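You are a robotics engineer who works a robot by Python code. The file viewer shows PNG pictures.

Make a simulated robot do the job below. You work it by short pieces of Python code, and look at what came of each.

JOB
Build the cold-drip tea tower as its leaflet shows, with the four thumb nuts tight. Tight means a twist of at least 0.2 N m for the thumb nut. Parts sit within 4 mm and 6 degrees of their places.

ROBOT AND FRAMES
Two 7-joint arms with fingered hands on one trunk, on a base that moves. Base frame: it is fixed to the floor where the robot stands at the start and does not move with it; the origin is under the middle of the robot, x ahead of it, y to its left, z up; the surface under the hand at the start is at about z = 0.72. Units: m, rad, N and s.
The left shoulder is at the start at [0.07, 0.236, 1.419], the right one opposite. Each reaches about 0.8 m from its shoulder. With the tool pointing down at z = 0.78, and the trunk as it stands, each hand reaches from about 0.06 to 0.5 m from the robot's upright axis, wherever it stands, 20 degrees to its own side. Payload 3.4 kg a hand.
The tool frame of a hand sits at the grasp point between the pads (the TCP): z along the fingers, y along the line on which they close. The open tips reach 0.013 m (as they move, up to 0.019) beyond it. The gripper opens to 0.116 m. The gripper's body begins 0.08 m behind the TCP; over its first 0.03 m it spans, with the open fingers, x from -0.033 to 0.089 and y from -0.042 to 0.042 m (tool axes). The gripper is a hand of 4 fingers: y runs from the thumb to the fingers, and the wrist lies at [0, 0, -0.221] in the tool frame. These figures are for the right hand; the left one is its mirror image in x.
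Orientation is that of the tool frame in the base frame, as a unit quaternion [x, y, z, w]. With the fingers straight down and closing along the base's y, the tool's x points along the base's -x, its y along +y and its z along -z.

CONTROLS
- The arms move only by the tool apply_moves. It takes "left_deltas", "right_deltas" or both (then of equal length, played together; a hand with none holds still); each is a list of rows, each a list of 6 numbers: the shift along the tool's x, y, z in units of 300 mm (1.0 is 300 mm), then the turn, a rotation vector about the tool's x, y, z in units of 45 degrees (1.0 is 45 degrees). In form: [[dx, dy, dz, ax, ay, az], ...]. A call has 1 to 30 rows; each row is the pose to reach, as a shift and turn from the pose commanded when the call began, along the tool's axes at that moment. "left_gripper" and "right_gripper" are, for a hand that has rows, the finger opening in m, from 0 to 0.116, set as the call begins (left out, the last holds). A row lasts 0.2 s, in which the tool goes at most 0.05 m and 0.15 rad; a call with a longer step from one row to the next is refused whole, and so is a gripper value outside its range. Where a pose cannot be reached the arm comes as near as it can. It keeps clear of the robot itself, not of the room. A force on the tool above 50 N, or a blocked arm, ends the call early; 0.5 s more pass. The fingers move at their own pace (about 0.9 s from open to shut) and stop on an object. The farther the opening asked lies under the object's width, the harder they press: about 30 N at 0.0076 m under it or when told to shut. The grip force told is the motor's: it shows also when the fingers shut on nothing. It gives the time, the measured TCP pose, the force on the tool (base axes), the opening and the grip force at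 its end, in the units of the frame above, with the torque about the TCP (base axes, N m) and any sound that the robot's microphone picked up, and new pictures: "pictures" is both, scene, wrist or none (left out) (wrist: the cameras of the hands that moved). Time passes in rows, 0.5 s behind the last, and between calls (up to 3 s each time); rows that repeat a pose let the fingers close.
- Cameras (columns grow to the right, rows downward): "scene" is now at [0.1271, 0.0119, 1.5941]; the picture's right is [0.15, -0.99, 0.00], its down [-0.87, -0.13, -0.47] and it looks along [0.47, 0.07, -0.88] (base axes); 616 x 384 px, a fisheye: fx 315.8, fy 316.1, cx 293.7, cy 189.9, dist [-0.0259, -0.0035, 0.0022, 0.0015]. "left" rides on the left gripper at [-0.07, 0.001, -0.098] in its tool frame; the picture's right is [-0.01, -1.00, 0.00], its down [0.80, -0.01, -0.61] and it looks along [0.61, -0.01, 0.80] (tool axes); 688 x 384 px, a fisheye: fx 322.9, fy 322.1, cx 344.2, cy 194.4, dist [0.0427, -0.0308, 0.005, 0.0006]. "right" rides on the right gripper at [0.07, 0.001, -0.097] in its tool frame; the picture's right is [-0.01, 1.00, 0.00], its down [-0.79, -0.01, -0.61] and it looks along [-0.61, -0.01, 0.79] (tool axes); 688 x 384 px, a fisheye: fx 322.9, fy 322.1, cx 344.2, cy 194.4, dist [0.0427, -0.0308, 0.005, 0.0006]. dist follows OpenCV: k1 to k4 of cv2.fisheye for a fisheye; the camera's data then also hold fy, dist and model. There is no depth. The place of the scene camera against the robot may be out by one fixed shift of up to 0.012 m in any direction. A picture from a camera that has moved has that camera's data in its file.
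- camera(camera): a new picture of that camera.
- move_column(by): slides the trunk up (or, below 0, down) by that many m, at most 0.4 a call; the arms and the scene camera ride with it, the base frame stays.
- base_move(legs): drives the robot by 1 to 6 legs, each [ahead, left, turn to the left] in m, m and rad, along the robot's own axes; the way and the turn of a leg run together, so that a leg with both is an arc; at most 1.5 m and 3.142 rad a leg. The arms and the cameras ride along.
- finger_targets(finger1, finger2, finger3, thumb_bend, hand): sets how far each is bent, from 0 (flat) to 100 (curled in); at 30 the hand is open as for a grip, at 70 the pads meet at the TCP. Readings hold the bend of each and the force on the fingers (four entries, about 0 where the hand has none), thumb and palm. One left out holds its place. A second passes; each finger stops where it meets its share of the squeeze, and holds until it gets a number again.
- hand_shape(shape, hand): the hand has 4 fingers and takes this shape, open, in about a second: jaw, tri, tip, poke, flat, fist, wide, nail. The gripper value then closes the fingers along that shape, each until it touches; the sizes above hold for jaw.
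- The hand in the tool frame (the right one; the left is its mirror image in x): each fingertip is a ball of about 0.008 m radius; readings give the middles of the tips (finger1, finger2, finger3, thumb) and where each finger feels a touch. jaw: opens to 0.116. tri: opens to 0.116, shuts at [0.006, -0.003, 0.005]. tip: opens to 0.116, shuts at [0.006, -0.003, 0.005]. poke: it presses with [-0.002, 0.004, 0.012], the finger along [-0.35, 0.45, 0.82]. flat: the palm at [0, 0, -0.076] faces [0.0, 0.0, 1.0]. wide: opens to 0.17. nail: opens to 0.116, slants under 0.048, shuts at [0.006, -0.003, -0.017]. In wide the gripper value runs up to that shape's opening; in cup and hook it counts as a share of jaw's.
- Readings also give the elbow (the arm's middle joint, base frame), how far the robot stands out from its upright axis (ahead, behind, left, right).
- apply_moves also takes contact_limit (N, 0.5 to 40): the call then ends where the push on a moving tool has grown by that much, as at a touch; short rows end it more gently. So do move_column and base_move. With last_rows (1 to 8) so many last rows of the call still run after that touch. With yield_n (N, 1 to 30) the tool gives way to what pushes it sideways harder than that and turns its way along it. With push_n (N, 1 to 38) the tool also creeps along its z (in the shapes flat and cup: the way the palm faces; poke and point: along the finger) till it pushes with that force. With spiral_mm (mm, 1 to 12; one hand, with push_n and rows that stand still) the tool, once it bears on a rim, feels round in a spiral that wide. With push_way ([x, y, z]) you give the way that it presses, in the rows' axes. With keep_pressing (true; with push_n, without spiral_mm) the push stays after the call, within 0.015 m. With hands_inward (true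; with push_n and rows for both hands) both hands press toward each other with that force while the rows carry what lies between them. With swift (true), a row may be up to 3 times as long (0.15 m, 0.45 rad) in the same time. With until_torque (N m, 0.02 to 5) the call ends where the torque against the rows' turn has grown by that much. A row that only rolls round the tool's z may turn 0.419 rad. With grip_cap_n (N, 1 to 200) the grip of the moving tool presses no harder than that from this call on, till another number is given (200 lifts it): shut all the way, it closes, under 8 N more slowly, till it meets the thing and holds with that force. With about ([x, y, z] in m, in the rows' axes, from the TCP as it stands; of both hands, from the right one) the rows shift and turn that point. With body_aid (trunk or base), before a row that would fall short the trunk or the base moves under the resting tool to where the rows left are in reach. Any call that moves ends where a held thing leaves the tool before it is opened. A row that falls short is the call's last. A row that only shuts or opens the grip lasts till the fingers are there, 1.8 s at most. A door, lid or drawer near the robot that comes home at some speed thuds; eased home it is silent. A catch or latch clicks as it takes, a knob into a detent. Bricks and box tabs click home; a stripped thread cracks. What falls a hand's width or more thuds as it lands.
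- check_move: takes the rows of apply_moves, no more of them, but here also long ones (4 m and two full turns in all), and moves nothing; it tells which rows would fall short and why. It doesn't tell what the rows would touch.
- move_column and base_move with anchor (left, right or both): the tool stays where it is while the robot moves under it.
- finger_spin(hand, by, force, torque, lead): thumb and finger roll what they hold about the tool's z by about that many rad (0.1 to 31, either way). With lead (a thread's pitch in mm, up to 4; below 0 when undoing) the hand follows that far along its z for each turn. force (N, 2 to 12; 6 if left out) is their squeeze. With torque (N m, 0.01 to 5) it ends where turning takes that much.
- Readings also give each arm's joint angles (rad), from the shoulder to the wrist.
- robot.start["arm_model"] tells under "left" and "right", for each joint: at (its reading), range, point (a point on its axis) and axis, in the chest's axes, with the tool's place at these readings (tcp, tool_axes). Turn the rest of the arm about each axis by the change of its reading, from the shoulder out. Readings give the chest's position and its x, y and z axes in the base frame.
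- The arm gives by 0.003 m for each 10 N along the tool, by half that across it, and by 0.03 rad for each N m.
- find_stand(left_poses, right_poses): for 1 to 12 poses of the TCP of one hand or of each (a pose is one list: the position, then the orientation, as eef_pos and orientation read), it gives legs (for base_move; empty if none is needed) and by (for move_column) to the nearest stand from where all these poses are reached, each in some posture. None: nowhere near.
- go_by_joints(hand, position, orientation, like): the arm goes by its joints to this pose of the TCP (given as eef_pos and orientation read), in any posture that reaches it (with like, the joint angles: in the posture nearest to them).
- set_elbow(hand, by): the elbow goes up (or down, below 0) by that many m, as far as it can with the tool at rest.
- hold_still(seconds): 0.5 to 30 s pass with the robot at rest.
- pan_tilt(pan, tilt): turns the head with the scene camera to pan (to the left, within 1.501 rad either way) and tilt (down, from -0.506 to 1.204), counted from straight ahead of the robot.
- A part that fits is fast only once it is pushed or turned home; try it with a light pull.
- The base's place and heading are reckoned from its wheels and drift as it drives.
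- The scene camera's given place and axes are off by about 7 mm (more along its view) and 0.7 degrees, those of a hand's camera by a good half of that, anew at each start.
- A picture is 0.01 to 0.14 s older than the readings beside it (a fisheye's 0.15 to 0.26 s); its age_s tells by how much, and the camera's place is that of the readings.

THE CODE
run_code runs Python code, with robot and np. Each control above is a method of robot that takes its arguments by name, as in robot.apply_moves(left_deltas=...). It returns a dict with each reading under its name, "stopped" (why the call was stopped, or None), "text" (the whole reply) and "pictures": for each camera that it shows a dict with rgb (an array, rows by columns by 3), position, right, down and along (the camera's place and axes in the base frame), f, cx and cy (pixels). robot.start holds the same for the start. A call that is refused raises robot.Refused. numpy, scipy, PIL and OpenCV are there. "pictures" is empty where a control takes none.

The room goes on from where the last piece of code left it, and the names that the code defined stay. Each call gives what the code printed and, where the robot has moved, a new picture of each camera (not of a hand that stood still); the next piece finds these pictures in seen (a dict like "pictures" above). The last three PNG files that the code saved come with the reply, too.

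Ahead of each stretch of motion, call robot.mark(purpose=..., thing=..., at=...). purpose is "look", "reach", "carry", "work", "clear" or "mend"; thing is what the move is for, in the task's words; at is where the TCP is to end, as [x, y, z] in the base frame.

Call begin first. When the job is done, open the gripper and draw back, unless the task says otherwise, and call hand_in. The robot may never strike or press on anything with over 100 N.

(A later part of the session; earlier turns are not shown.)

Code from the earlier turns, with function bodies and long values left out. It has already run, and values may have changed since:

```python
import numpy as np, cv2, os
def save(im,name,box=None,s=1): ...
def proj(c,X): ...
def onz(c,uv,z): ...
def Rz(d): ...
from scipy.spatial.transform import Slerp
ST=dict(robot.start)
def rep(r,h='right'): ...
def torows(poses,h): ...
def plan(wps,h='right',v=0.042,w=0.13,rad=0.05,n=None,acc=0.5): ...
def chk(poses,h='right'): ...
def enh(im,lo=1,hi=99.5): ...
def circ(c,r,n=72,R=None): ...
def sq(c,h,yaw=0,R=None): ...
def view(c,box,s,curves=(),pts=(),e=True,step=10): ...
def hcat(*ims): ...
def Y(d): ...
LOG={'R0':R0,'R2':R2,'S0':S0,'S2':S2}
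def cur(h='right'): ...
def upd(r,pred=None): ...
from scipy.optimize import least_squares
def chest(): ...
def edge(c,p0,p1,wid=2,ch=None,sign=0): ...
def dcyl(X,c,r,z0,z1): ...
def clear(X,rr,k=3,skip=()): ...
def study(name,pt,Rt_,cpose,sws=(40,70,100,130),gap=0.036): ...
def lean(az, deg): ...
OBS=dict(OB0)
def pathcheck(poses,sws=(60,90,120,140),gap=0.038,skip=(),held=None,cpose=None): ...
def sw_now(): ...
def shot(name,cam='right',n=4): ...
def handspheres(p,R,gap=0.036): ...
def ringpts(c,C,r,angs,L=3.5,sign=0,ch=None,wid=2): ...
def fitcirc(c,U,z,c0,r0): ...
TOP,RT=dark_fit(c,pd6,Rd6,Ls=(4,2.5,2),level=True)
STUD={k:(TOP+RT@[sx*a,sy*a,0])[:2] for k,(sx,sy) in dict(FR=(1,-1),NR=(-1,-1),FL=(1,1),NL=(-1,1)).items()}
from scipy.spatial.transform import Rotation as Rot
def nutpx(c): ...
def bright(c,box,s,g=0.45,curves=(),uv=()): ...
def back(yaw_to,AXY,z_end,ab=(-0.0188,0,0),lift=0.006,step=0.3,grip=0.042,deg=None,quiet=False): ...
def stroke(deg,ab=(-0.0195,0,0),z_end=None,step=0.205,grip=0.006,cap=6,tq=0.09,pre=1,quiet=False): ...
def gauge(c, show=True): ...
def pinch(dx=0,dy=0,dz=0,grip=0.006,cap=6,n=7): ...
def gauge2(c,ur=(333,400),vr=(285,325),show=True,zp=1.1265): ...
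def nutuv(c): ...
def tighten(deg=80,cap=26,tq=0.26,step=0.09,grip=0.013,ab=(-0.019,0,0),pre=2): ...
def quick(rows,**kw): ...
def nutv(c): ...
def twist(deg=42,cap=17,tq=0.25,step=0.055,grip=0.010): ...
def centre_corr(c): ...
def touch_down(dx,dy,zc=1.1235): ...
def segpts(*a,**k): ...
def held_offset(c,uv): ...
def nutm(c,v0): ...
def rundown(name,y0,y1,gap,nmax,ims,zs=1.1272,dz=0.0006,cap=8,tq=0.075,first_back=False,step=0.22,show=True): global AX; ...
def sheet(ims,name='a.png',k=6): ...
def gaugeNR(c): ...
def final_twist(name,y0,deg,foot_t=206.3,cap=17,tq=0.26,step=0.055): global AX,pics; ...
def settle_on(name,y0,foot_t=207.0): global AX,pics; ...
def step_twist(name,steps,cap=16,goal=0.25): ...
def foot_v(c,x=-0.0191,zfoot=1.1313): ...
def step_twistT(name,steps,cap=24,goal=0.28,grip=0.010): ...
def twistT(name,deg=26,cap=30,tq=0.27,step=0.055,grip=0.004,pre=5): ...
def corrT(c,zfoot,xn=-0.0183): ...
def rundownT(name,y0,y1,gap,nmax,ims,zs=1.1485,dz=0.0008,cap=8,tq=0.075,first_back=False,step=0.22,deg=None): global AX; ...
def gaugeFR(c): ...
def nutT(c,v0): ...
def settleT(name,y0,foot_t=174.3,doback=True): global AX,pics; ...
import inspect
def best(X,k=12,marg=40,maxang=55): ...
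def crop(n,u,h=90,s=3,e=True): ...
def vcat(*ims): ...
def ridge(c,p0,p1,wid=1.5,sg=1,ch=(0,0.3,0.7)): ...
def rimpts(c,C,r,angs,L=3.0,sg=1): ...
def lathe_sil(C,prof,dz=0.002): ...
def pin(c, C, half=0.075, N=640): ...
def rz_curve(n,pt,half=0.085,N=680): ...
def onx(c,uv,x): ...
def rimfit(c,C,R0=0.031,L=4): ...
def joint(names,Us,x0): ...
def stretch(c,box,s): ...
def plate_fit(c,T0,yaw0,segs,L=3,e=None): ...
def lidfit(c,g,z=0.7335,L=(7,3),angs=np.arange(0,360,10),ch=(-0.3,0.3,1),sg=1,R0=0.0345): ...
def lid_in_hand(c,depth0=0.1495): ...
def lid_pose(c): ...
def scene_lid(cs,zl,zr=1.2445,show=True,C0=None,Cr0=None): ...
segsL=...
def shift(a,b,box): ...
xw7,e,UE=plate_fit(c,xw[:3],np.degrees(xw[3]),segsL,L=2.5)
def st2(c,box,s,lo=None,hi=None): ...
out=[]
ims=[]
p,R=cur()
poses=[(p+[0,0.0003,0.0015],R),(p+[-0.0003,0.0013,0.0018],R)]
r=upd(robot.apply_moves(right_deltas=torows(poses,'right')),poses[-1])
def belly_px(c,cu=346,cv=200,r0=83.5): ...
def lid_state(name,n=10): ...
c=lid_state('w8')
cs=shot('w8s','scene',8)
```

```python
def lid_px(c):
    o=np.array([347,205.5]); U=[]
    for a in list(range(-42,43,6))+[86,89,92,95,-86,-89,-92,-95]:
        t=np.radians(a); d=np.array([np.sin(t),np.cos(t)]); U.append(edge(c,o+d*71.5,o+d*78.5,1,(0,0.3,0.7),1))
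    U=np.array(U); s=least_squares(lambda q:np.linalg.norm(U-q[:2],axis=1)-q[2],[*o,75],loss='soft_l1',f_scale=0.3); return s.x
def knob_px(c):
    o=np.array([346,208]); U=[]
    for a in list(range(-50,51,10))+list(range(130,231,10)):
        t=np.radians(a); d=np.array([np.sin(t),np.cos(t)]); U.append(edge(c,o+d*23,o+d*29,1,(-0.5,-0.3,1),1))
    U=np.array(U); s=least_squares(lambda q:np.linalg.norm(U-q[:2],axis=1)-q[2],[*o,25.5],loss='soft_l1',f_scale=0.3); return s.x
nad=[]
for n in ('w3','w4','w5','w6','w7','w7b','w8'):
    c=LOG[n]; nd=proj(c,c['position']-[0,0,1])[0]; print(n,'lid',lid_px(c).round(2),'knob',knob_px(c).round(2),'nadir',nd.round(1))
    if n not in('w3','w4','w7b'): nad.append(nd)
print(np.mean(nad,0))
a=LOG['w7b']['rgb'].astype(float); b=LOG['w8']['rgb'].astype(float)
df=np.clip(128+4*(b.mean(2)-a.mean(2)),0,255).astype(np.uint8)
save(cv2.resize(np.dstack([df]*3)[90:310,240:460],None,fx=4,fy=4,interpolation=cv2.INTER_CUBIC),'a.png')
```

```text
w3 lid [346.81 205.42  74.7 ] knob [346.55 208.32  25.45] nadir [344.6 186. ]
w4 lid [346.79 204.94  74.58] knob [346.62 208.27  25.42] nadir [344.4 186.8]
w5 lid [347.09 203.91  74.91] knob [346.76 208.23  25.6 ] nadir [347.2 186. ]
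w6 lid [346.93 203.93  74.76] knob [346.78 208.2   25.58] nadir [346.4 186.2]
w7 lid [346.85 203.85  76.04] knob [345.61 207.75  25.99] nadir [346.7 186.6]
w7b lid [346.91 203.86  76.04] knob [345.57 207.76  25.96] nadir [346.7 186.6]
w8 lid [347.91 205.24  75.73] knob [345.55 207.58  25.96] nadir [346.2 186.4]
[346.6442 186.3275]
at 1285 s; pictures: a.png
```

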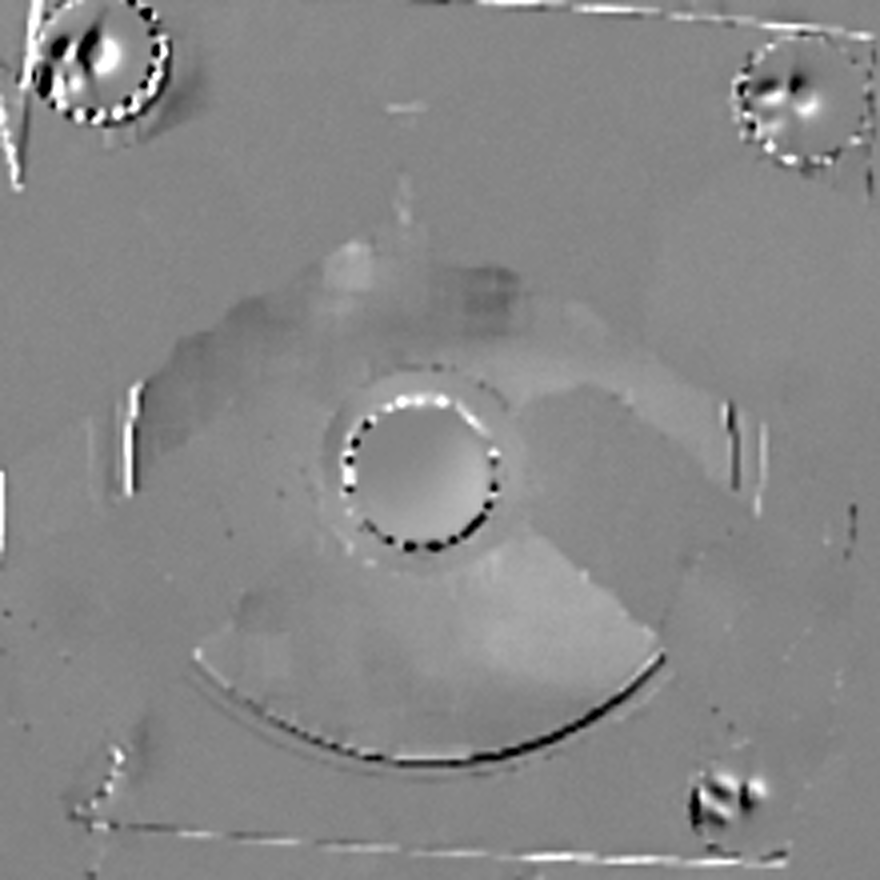

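```python
robot.mark(purpose="carry",thing="wooden lid",at=[0.5527,-0.3376,1.275])
p,R=cur(); z0=p[2]
poses=[(p+[0,0.0002,-0.0013*(i+1)],R) for i in range(9)]
r=upd(robot.apply_moves(right_deltas=torows(poses,'right'),contact_limit=2.5)); rep(r); print('sank',z0-cur()[0][2],ST['right_finger forces'],r.get('sound'))
c=lid_state('w9',n=6); print('lid',lid_px(c).round(2),'knob',knob_px(c).round(2)); cs=shot('w9s','scene',6)
save(hcat(st2(cs,(430,85,505,165),8),bright(c,(240,90,455,305),3.0,g=0.7)),'a.png')
```

```text
stopped stopped in row 7 (right hand): the force on the tool changed by as much as was asked; the commanded pose now lies on the row's line, as far along as the tool got | p [ 0.5514 -0.3373  1.2788] rv [  53.7    2.7 -165.9] F [-0.1, -0.2, 1.6] T [0.02, 0.02, -0.02] gap 0.0159 grip 6.6 elbow [0.1301, -0.2734, 1.5012] t 1286.9
sank 0.006201093613516839 [0.1, 6.2, 6.3, 0.1, 0.1, 0.0] None
  disc(cam) [0.0011 0.0051 0.1471] e 0.00008 knob-disc [-0.0001 -0.    ] knob(cam) [0.001  0.0056 0.1306] R 0.0105
plate-lid [0.9 0.1] belly-lid [ 0.8 -0.1] top over plate 0.1252 belly px [347.3 199.9  85.8] lid px [[346.7 205.5]] plate px [[347.2 195.9]] [ 0.  -0.   0.1  0.1  0.7  0.5  0.3 -3.   0.  -0.1  0.1 -0.1 -0.4 -0.2 -0.2 -0.1  0.1  0.2  0.2 -3.3]
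lid [346.81 204.37  76.14] knob [346.52 208.02  26.08]
at 1290 s; pictures: scene, right, a.png
```

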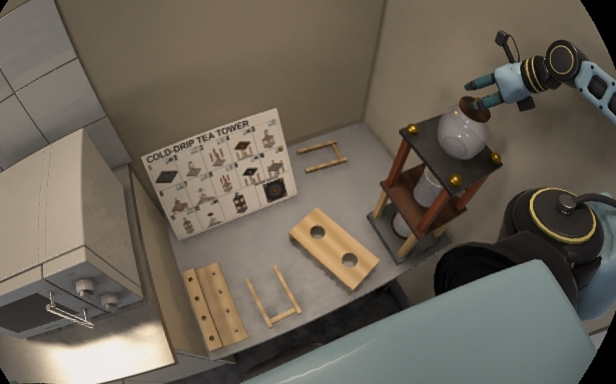

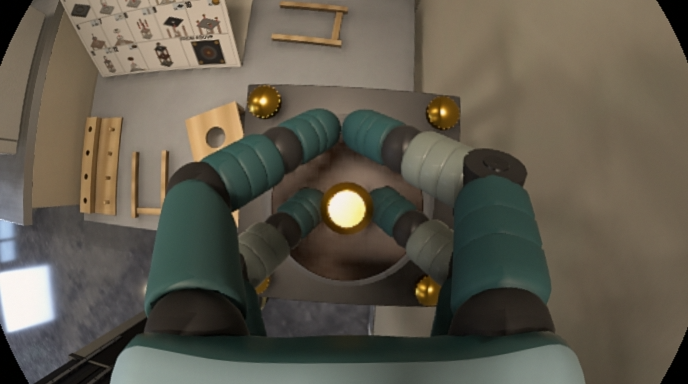

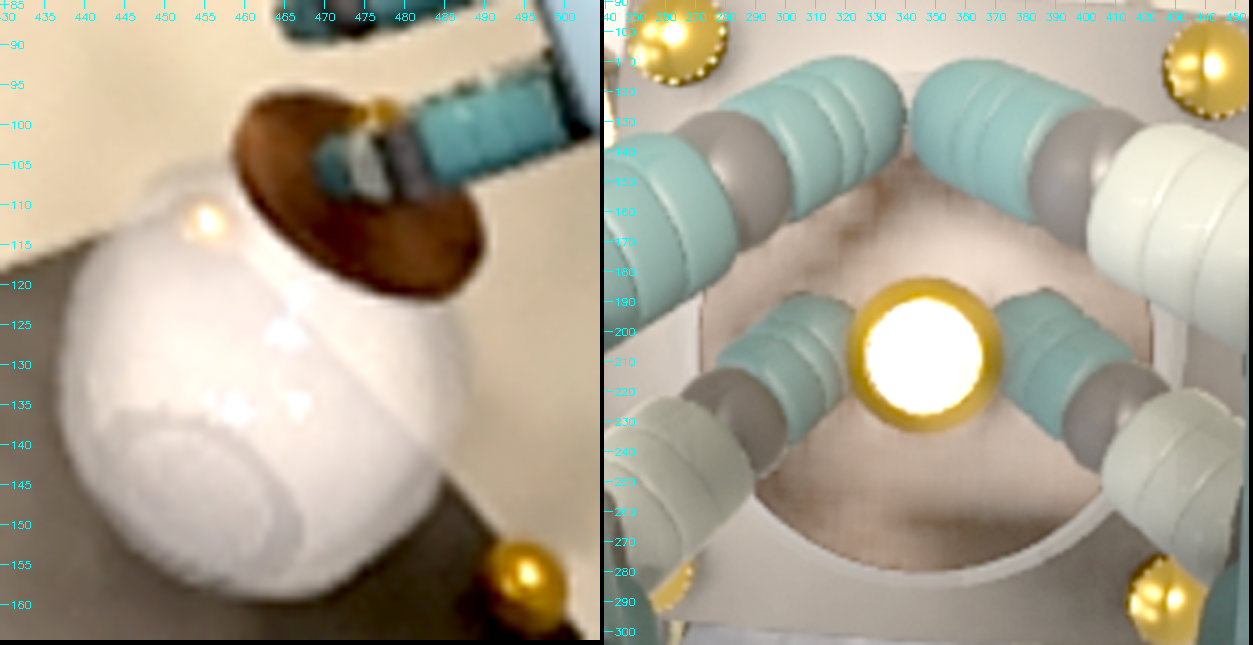

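```python
p,R=cur(); z0=p[2]; zr0=ST['right_eef_pos'][2]
poses=[(p+[0,0,-0.0007*(i+1)],R) for i in range(6)]
r=upd(robot.apply_moves(right_deltas=torows(poses,'right'),contact_limit=3.5)); rep(r); print('sank',z0-cur()[0][2],zr0-ST['right_eef_pos'][2],ST['right_finger forces'],r.get('sound'))
c=lid_state('w10',n=6); print('lid',lid_px(c).round(2),'knob',knob_px(c).round(2)); cs=shot('w10s','scene',6)
print('lid shift in scene px',shift(LOG['w9s'],cs,(455,108,480,124)))
save(hcat(st2(cs,(430,85,505,165),8),bright(c,(240,90,455,305),3.0,g=0.7)),'a.png')
```

```text
stopped stopped in row 5 (right hand): the force on the tool changed by as much as was asked; the commanded pose now lies on the row's line, as far along as the tool got | p [ 0.5512 -0.337   1.2784] rv [  53.7    2.7 -165.9] F [0.5, 0.7, 2.4] T [0.01, 0.04, -0.03] gap 0.0157 grip 7.2 elbow [0.1301, -0.2734, 1.5012] t 1293.3
sank 0.0004001340567378886 0.00039999999999995595 [0.0, 6.1, 6.2, 0.0, 0.0, 0.1] None
  disc(cam) [0.0012 0.0051 0.147 ] e 0.00009 knob-disc [-0.     -0.0001] knob(cam) [0.0011 0.0055 0.1305] R 0.0105
plate-lid [ 1.1 -0.2] belly-lid [-0.2  0.7] top over plate 0.1248 belly px [345.8 201.5  84.3] lid px [[346.8 205.6]] plate px [[347.6 195.8]] [ 2.8 -0.1 -1.1 -1.4  0.8  0.6  0.5 -0.4 -0.7 -0.8 -0.4 -0.5 -0.6 -0.1  0.2  0.8  1.   1.3  1.6 -0.1]
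lid [346.86 204.44  76.17] knob [346.71 207.91  26.17]
lid shift in scene px [0.0105 0.0978]
at 1296 s; pictures: scene, a.png
```

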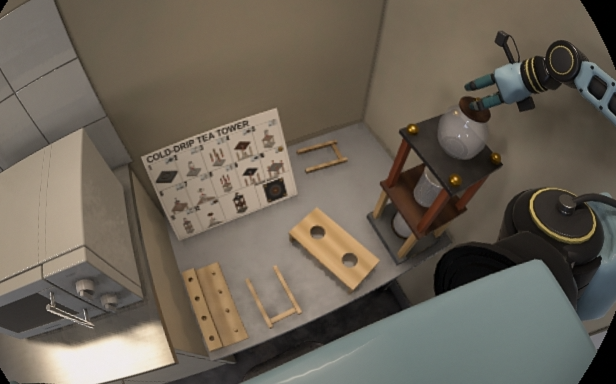

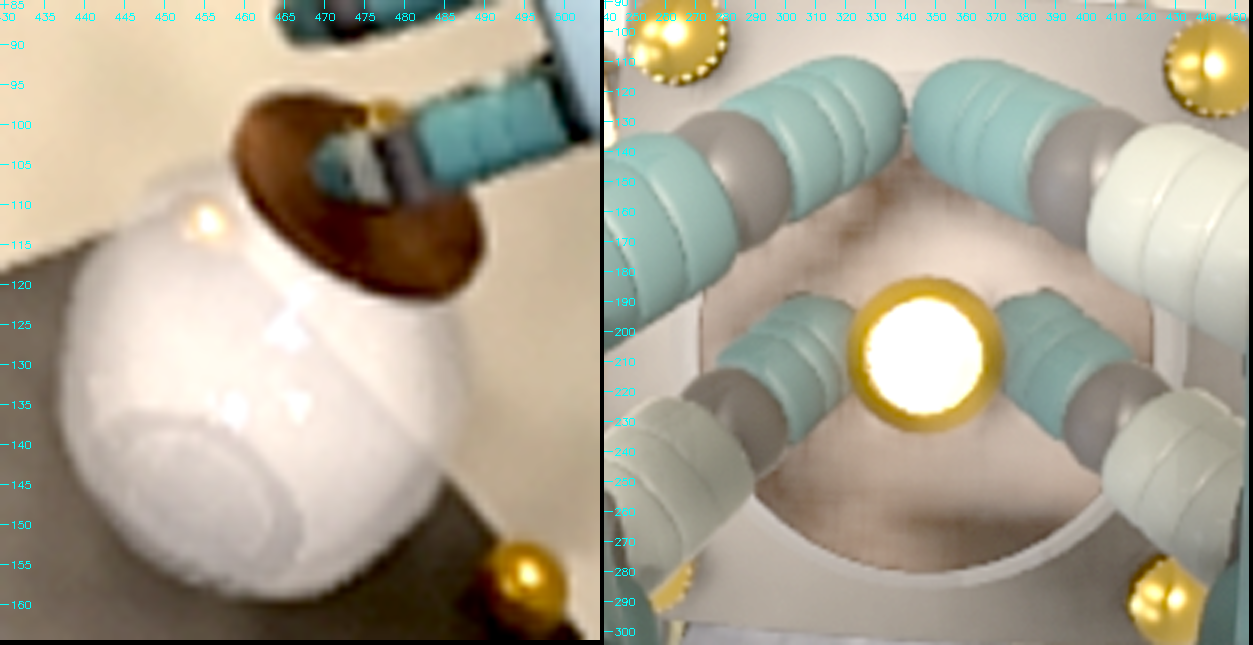

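```python
OBS['bulb']=lambda X:np.minimum(np.minimum(dcyl(X,(0.541,-0.3385),0.056,1.126,1.215),dcyl(X,(0.541,-0.3385),0.040,1.2,1.252)),dcyl(X,(0.542,-0.3385),0.011,1.2,1.273))
p,R=cur(); RE=lean(85,30)@Y(-95); PE=np.array([0.585,-0.125,1.235])
print(np.degrees(Rot.from_matrix(RE@R.T).magnitude()))
Rm3=Slerp([0,1],Rot.from_matrix(np.array([R,RE])))
wps=[(p+[0,0,0.042],R),((0.585,-0.225,1.315),Rm3(0.55).as_matrix()),(PE,RE)]
poses=plan(wps,v=0.038,w=0.135,rad=[0.012,0.05]); poses=[(p+[0,0,0.001],R),(p+[0,0,0.003],R)]+poses
pathcheck(poses[4:],sws=(60,80,100,120),gap=0.08); print(chk(poses))
for q in poses: print(q[0].round(3),clear(*handspheres(q[0],q[1],0.08),2))
study('end',PE,RE,chest(),sws=(60,80,100,120),gap=0.08)
```

```text
99.31948215976698
hand: bulb 0.032 wall 0.086 redFL 0.137 top 0.137
 arm 60 bulb 0.075 wall 0.112 redNL 0.119
 arm 80 bulb 0.109 wall 0.112 redNL 0.191
 arm 100 wall 0.112 bulb 0.176 redNL 0.269
 arm 120 wall 0.112 bulb 0.212 top 0.319
 d 0.333..0.350 14 rows every row is in reach
every row is in reach
[ 0.551 -0.337  1.279] bulb 0.005 wall 0.070
[ 0.551 -0.337  1.281] bulb 0.007 wall 0.070
[ 0.551 -0.337  1.293] bulb 0.018 wall 0.070
[ 0.552 -0.333  1.318] bulb 0.036 wall 0.074
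[ 0.557 -0.319  1.32 ] bulb 0.033 wall 0.086
[ 0.561 -0.303  1.319] bulb 0.032 wall 0.102
[ 0.566 -0.287  1.318] bulb 0.036 wall 0.118
[ 0.571 -0.272  1.317] bulb 0.044 wall 0.136
[ 0.575 -0.256  1.316] bulb 0.056 wall 0.155
[ 0.579 -0.241  1.312] bulb 0.064 top 0.161
[ 0.581 -0.227  1.308] bulb 0.072 top 0.160
[ 0.584 -0.208  1.299] bulb 0.082 top 0.157
[ 0.585 -0.19   1.287] bulb 0.094 redFL 0.149
[ 0.585 -0.173  1.273] bulb 0.108 redFL 0.141
[ 0.585 -0.156  1.26 ] bulb 0.119 redFL 0.137
[ 0.585 -0.14   1.247] bulb 0.127 redFL 0.137
[ 0.585 -0.13   1.239] bulb 0.133 top 0.137
[ 0.585 -0.125  1.235] bulb 0.136 top 0.138
end hand: bulb 0.136 top 0.138 redFL 0.140
   sw 60 err 0.060 d 0.333 [ 1.42  1.19 -1.41  2.12  1.29 -2.01  1.04] elbow [ 0.41 -0.28  1.41] bulb 0.133 wall 0.151
   sw 80 err 0.024 d 0.336 [ 1.61  1.15 -1.6   2.11  1.35 -2.01  1.09] elbow [ 0.42 -0.27  1.43] bulb 0.146 wall 0.157
   sw 100 err 0.000 d 0.338 [ 1.93  1.09 -1.96  2.1   1.46 -1.91  1.12] elbow [ 0.42 -0.26  1.46] wall 0.165 bulb 0.176
   sw 120 err 0.000 d 0.338 [ 2.39  0.9  -2.5   2.1   1.66 -1.63  1.13] elbow [ 0.42 -0.24  1.54] wall 0.193 bulb 0.240
at 1298 s; pictures: scene
```

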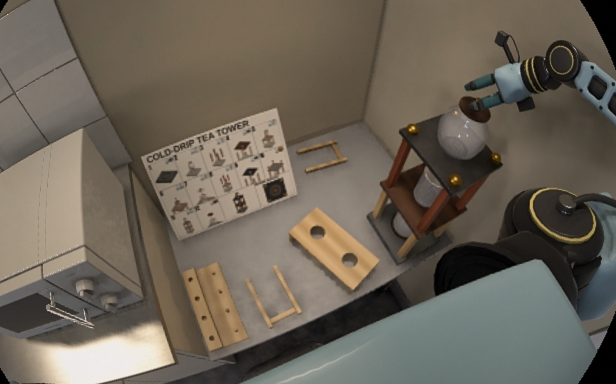

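```python
RE=lean(83,25)@Y(-97); PE=np.array([0.590,-0.125,1.24])
Rm3=Slerp([0,1],Rot.from_matrix(np.array([R,RE])))
wps=[(p+[0,0,0.042],R),((0.587,-0.225,1.315),Rm3(0.55).as_matrix()),(PE,RE)]
poses=plan(wps,v=0.038,w=0.135,rad=[0.012,0.05]); poses=[(p+[0,0,0.0007],R),(p+[0,0,0.002],R)]+poses
t=chk(poses); print(t); assert 'every row' in t
robot.mark(purpose="clear",thing="wooden lid",at=[float(v) for v in PE])
r=upd(robot.apply_moves(right_deltas=torows(poses,'right'),right_gripper=0.08),poses[-1]); rep(r); sw_now(); print(r.get('sound'))
c=shot('f1',n=10); cs=shot('f1s','scene',10)
save(cv2.resize(c['rgb'][:,200:490][::-1,::-1],None,fx=3,fy=3,interpolation=cv2.INTER_CUBIC),'a.png')
save(view(cs,(355,75,520,275),5.5,step=20),'b.png')
```

```text
every row is in reach
stopped None | p [ 0.5903 -0.1247  1.2397] rv [-21.1 -18.8 -95.3] F [0.4, -0.6, -0.4] T [0.0, -0.01, 0.02] gap 0.0805 grip 0.1 elbow [0.4159, -0.2757, 1.4268] t 1305.3
swivel 88 d 0.339 arm bulb 0.147 wall 0.155 redNL 0.236 [1.557, 1.175, -1.506, 2.094, 1.389, -2.011, 1.087]
None
at 1305 s; pictures: scene, right, a.png, b.png
```

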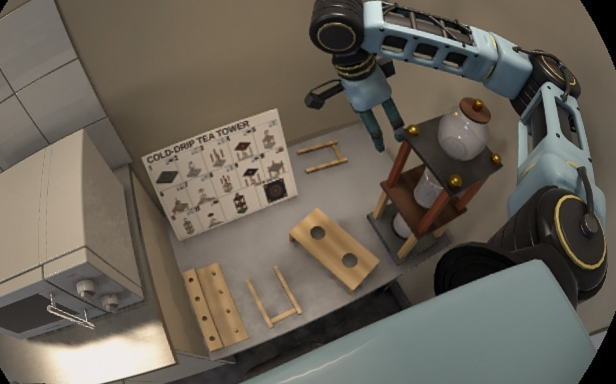

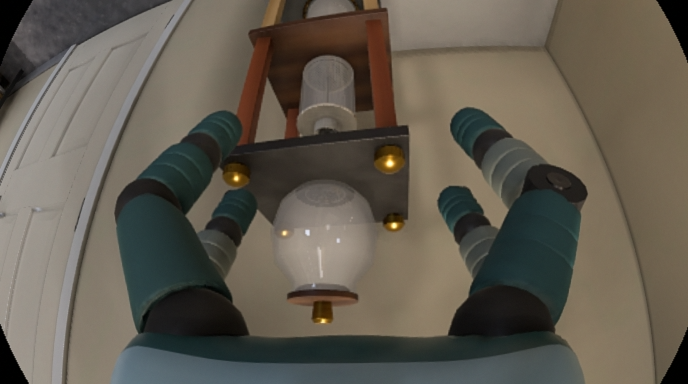

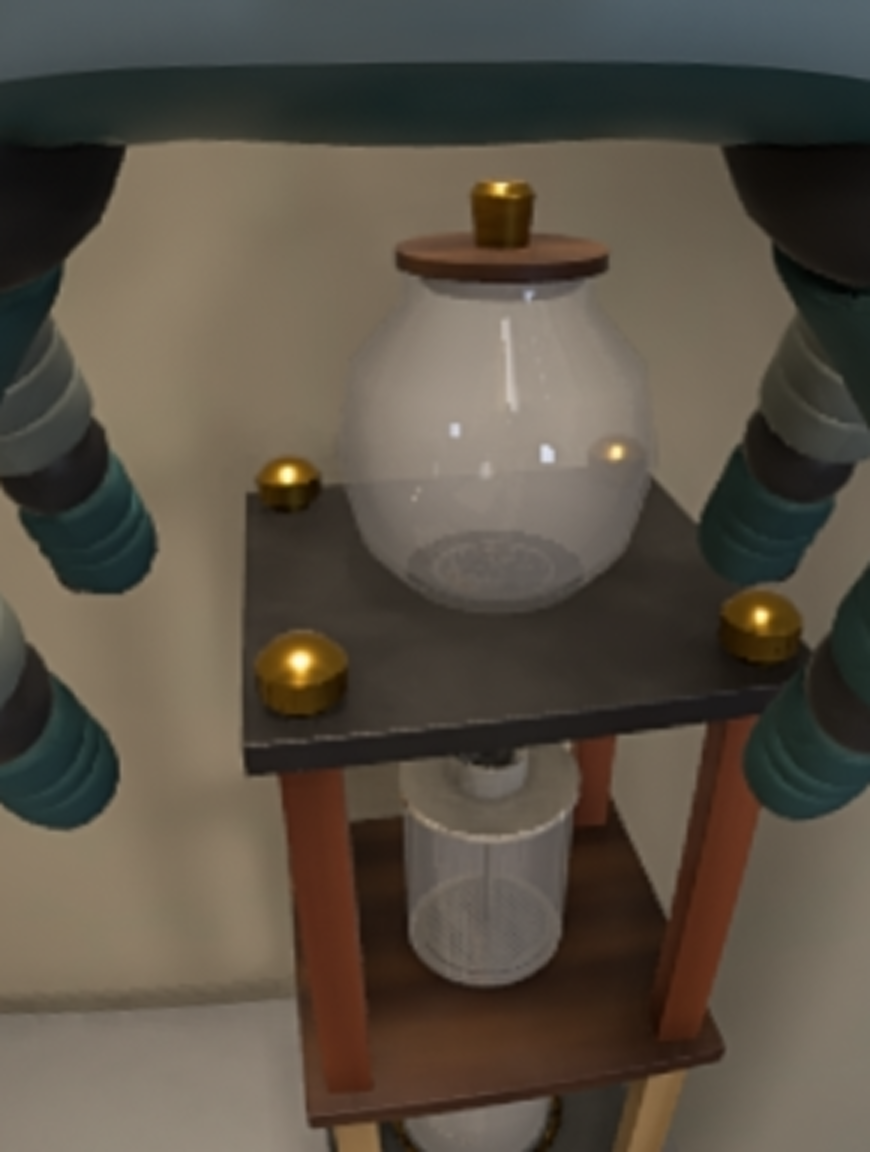

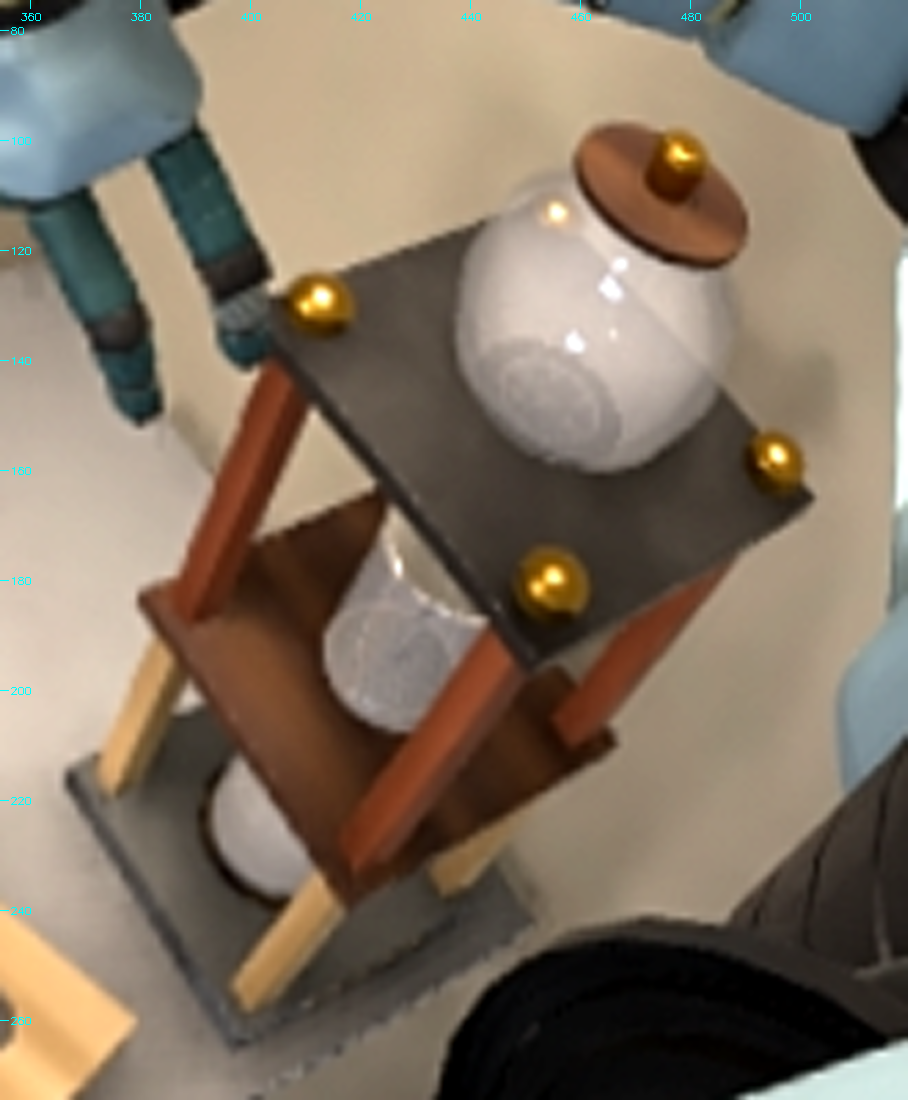

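```python
c=LOG['f1']
xf,e,UE=plate_fit(c,TOP,1.6,[((0,1),np.linspace(-0.055,0.055,12),0),((1,0),np.linspace(-0.05,0.05,10),0),((-1,0),np.linspace(0.0,0.05,6),0),((0,-1),np.linspace(0.045,0.058,3),0)],L=2); print('plate',xf,np.degrees(xf[3]),e)
im1,P,_=pin(c,(0.5405,-0.3385,1.245),0.05,640); im1=(255*np.clip(im1/150.,0,1)**0.8).astype(np.uint8)
ims=[]
for k in ('FL','NL','FR','NR'):
    a,P2,_=pin(c,np.r_[STUD[k],1.132],0.028,318); ims.append((255*np.clip(a/130.,0,1)**0.6).astype(np.uint8))
save(hcat(im1,vcat(hcat(*ims[:2]),hcat(*ims[2:]))),'a.png')
# overlay: shelf and base outlines straight under the top plate
import re
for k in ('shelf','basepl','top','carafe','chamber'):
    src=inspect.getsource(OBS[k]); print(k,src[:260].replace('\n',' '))
```

```text
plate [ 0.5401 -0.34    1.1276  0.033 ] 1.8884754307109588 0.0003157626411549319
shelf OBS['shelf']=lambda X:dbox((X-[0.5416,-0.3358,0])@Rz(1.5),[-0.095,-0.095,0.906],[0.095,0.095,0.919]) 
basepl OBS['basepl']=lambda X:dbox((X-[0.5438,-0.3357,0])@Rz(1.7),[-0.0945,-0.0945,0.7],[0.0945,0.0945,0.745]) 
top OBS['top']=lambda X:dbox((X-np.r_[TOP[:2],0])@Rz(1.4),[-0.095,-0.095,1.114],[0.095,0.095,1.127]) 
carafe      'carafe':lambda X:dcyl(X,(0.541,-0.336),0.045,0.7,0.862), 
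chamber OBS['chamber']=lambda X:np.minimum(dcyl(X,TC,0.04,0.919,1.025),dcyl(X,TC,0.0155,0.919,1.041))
at 1305 s; pictures: a.png
```

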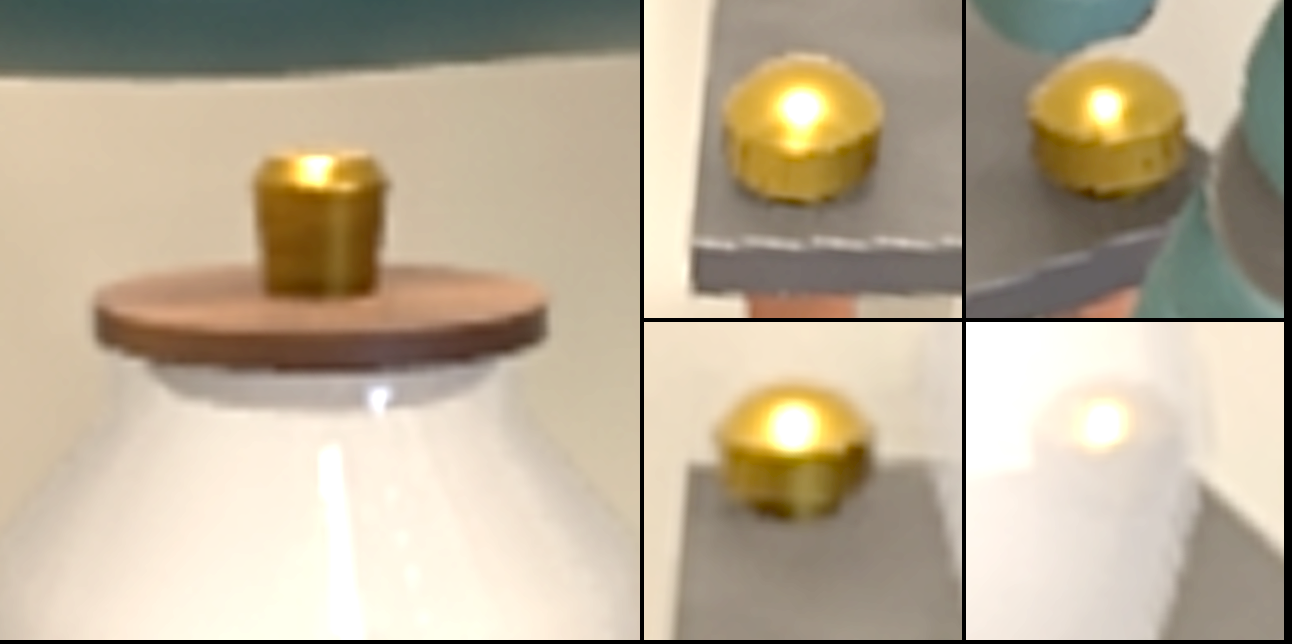

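```python
c=LOG['f1']; A0=np.array([xf[0],xf[1]]); Ry=Rz(1.7)
cv=[sq(np.r_[A0,xf[2]],0.095,R=Ry),sq(np.r_[A0,0.919],0.095,R=Ry),circ(np.r_[A0,1.025],0.04),circ(np.r_[A0,0.919],0.0365)]
a=view(c,(225,0,425,240),4.6,cv,step=20)[::-1,::-1]
xs,e,US=plate_fit(c,np.r_[A0,0.919],1.7,[((0,1),np.linspace(-0.055,0.055,12),0),((1,0),np.linspace(0.0,0.03,4),0),((-1,0),np.linspace(-0.0,0.06,6),0)],L=2); print('shelf (f1)',xs,np.degrees(xs[3]),e)
# white lid's collar through the hole, from the hover picture
c5=LOG['b5']; g=onz(c5,[(344.8,55)],1.041)[0]
U=ringpts(c5,g,0.0152,np.arange(200,341,10),3,sign=0); print('collar',fitcirc(c5,U,1.041,g[:2],0.0152),'hole',(0.5404,-0.3391))
cs=LOG['f1s']
xs2,e2,U2=plate_fit(cs,TOP+[0,0.004,0],1.7,[((0,1),np.linspace(-0.07,0.07,10),0),((1,0),np.linspace(-0.04,0.05,8),0),((-1,0),np.linspace(-0.07,0.07,10),0),((0,-1),np.linspace(-0.06,-0.04,3),0)],L=1.5); print('top (scene)',xs2,np.degrees(xs2[3]),e2)
dz=xs2[2]-xf[2]
cv=[sq(np.r_[xs2[:2],z+dz],0.095,R=Ry) for z in (xf[2],0.919,0.745)]
b=view(cs,(355,75,520,275),5.5,cv,step=20)
save(np.ascontiguousarray(a),'a.png'); save(b,'b.png')
```

```text
shelf (f1) [ 0.5401 -0.3371  0.9189  0.0312] 1.7885694397920078 0.00010499128785538409
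collar (array([ 0.5392, -0.3412,  0.0145]), np.float64(0.00019246080392289373)) hole (0.5404, -0.3391)
top (scene) [ 0.54   -0.3336  1.125   0.0237] 1.3572521323094515 0.0007260693474684249
at 1305 s; pictures: a.png, b.png
```

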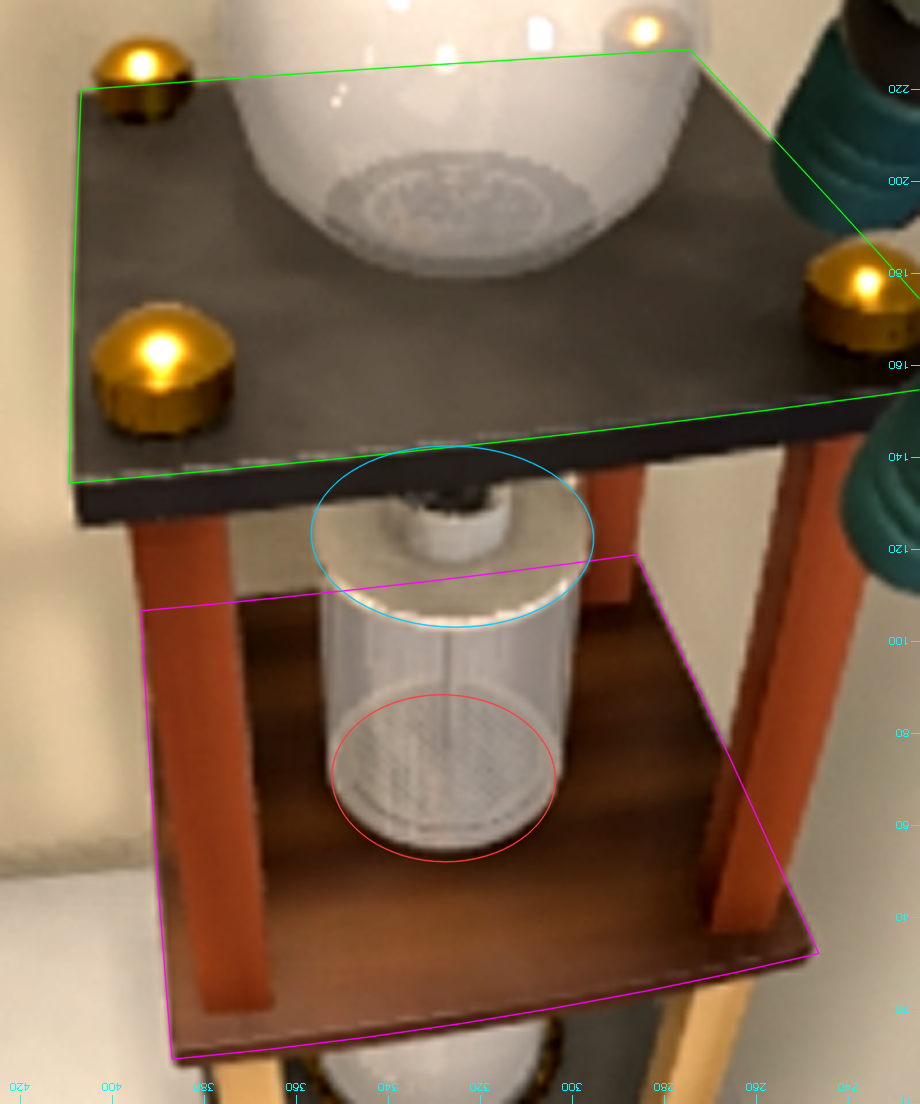

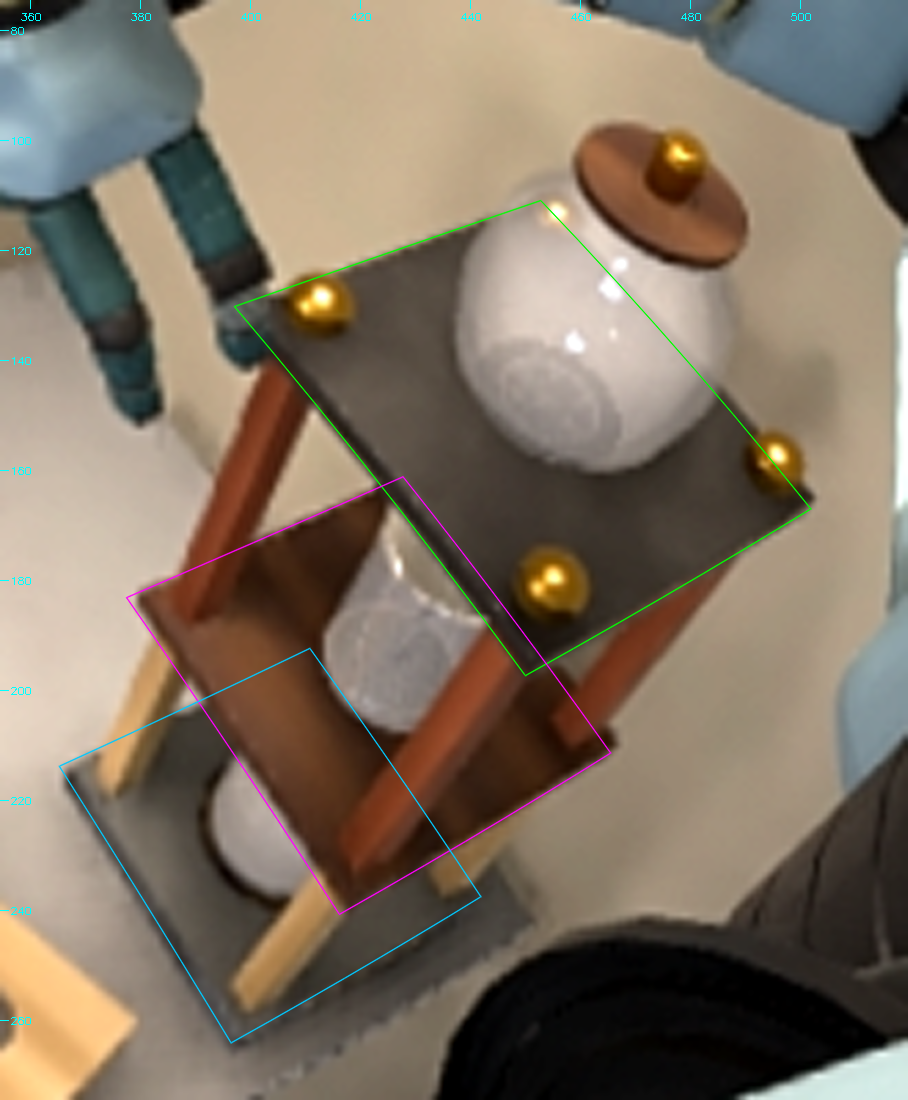

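```python
def topdown(c,z=0.735,xr=(0.40,1.02),yr=(-0.50,0.45),res=0.0014):
    xs=np.arange(xr[1],xr[0],-res); ys=np.arange(yr[1],yr[0],-res); YY,XX=np.meshgrid(ys,xs)
    uv=proj(c,np.stack([XX.ravel(),YY.ravel(),np.full(XX.size,z)],1)).reshape(*XX.shape,2).astype(np.float32)
    return cv2.remap(c['rgb'],uv[...,0],uv[...,1],cv2.INTER_CUBIC)
save(hcat(enh(topdown(LOG['S0'])),enh(topdown(LOG['f1s']))),'a.png')
c=LOG['b4b']
print(onz(c,[(301,178),(455,158)],0.745),onz(c,[(282,302)],0.919))
A0=np.array([0.5405,-0.3385])
c2=dict(c); c2['rgb']=np.clip((c['rgb'].astype(float)-70)*2.8,0,255).astype(np.uint8)
save(view(c2,(260,140,490,340),5,[sq(np.r_[A0,z],0.095,R=Rz(1.7)) for z in (0.745,0.919)],e=False,step=20),'b.png')
print(ST['right_finger_gap'],ST['left_finger_gap'])
```

```text
[[ 0.4465 -0.2369  0.745 ]
 [ 0.6271 -0.2272  0.745 ]] [[ 0.4496 -0.2319  0.919 ]]
0.0805 0.1161
at 1305 s; pictures: a.png, b.png
```

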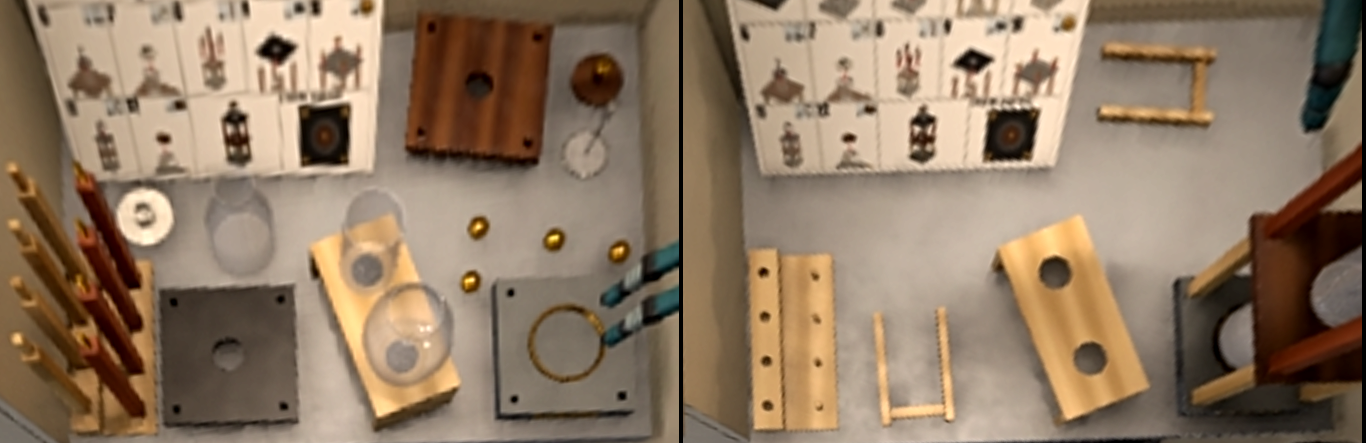

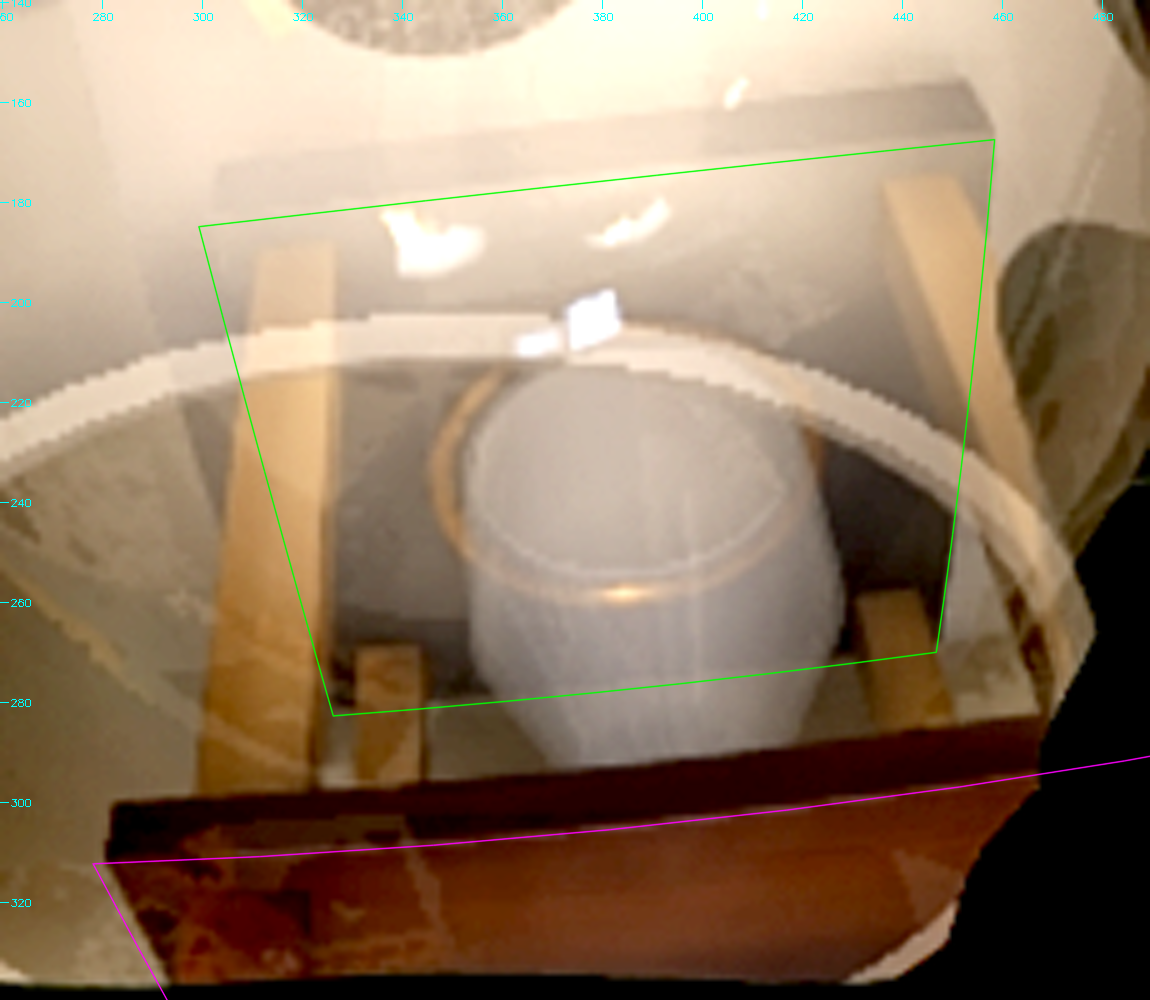

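Request:
hand_in()

```text
Handed in.
```

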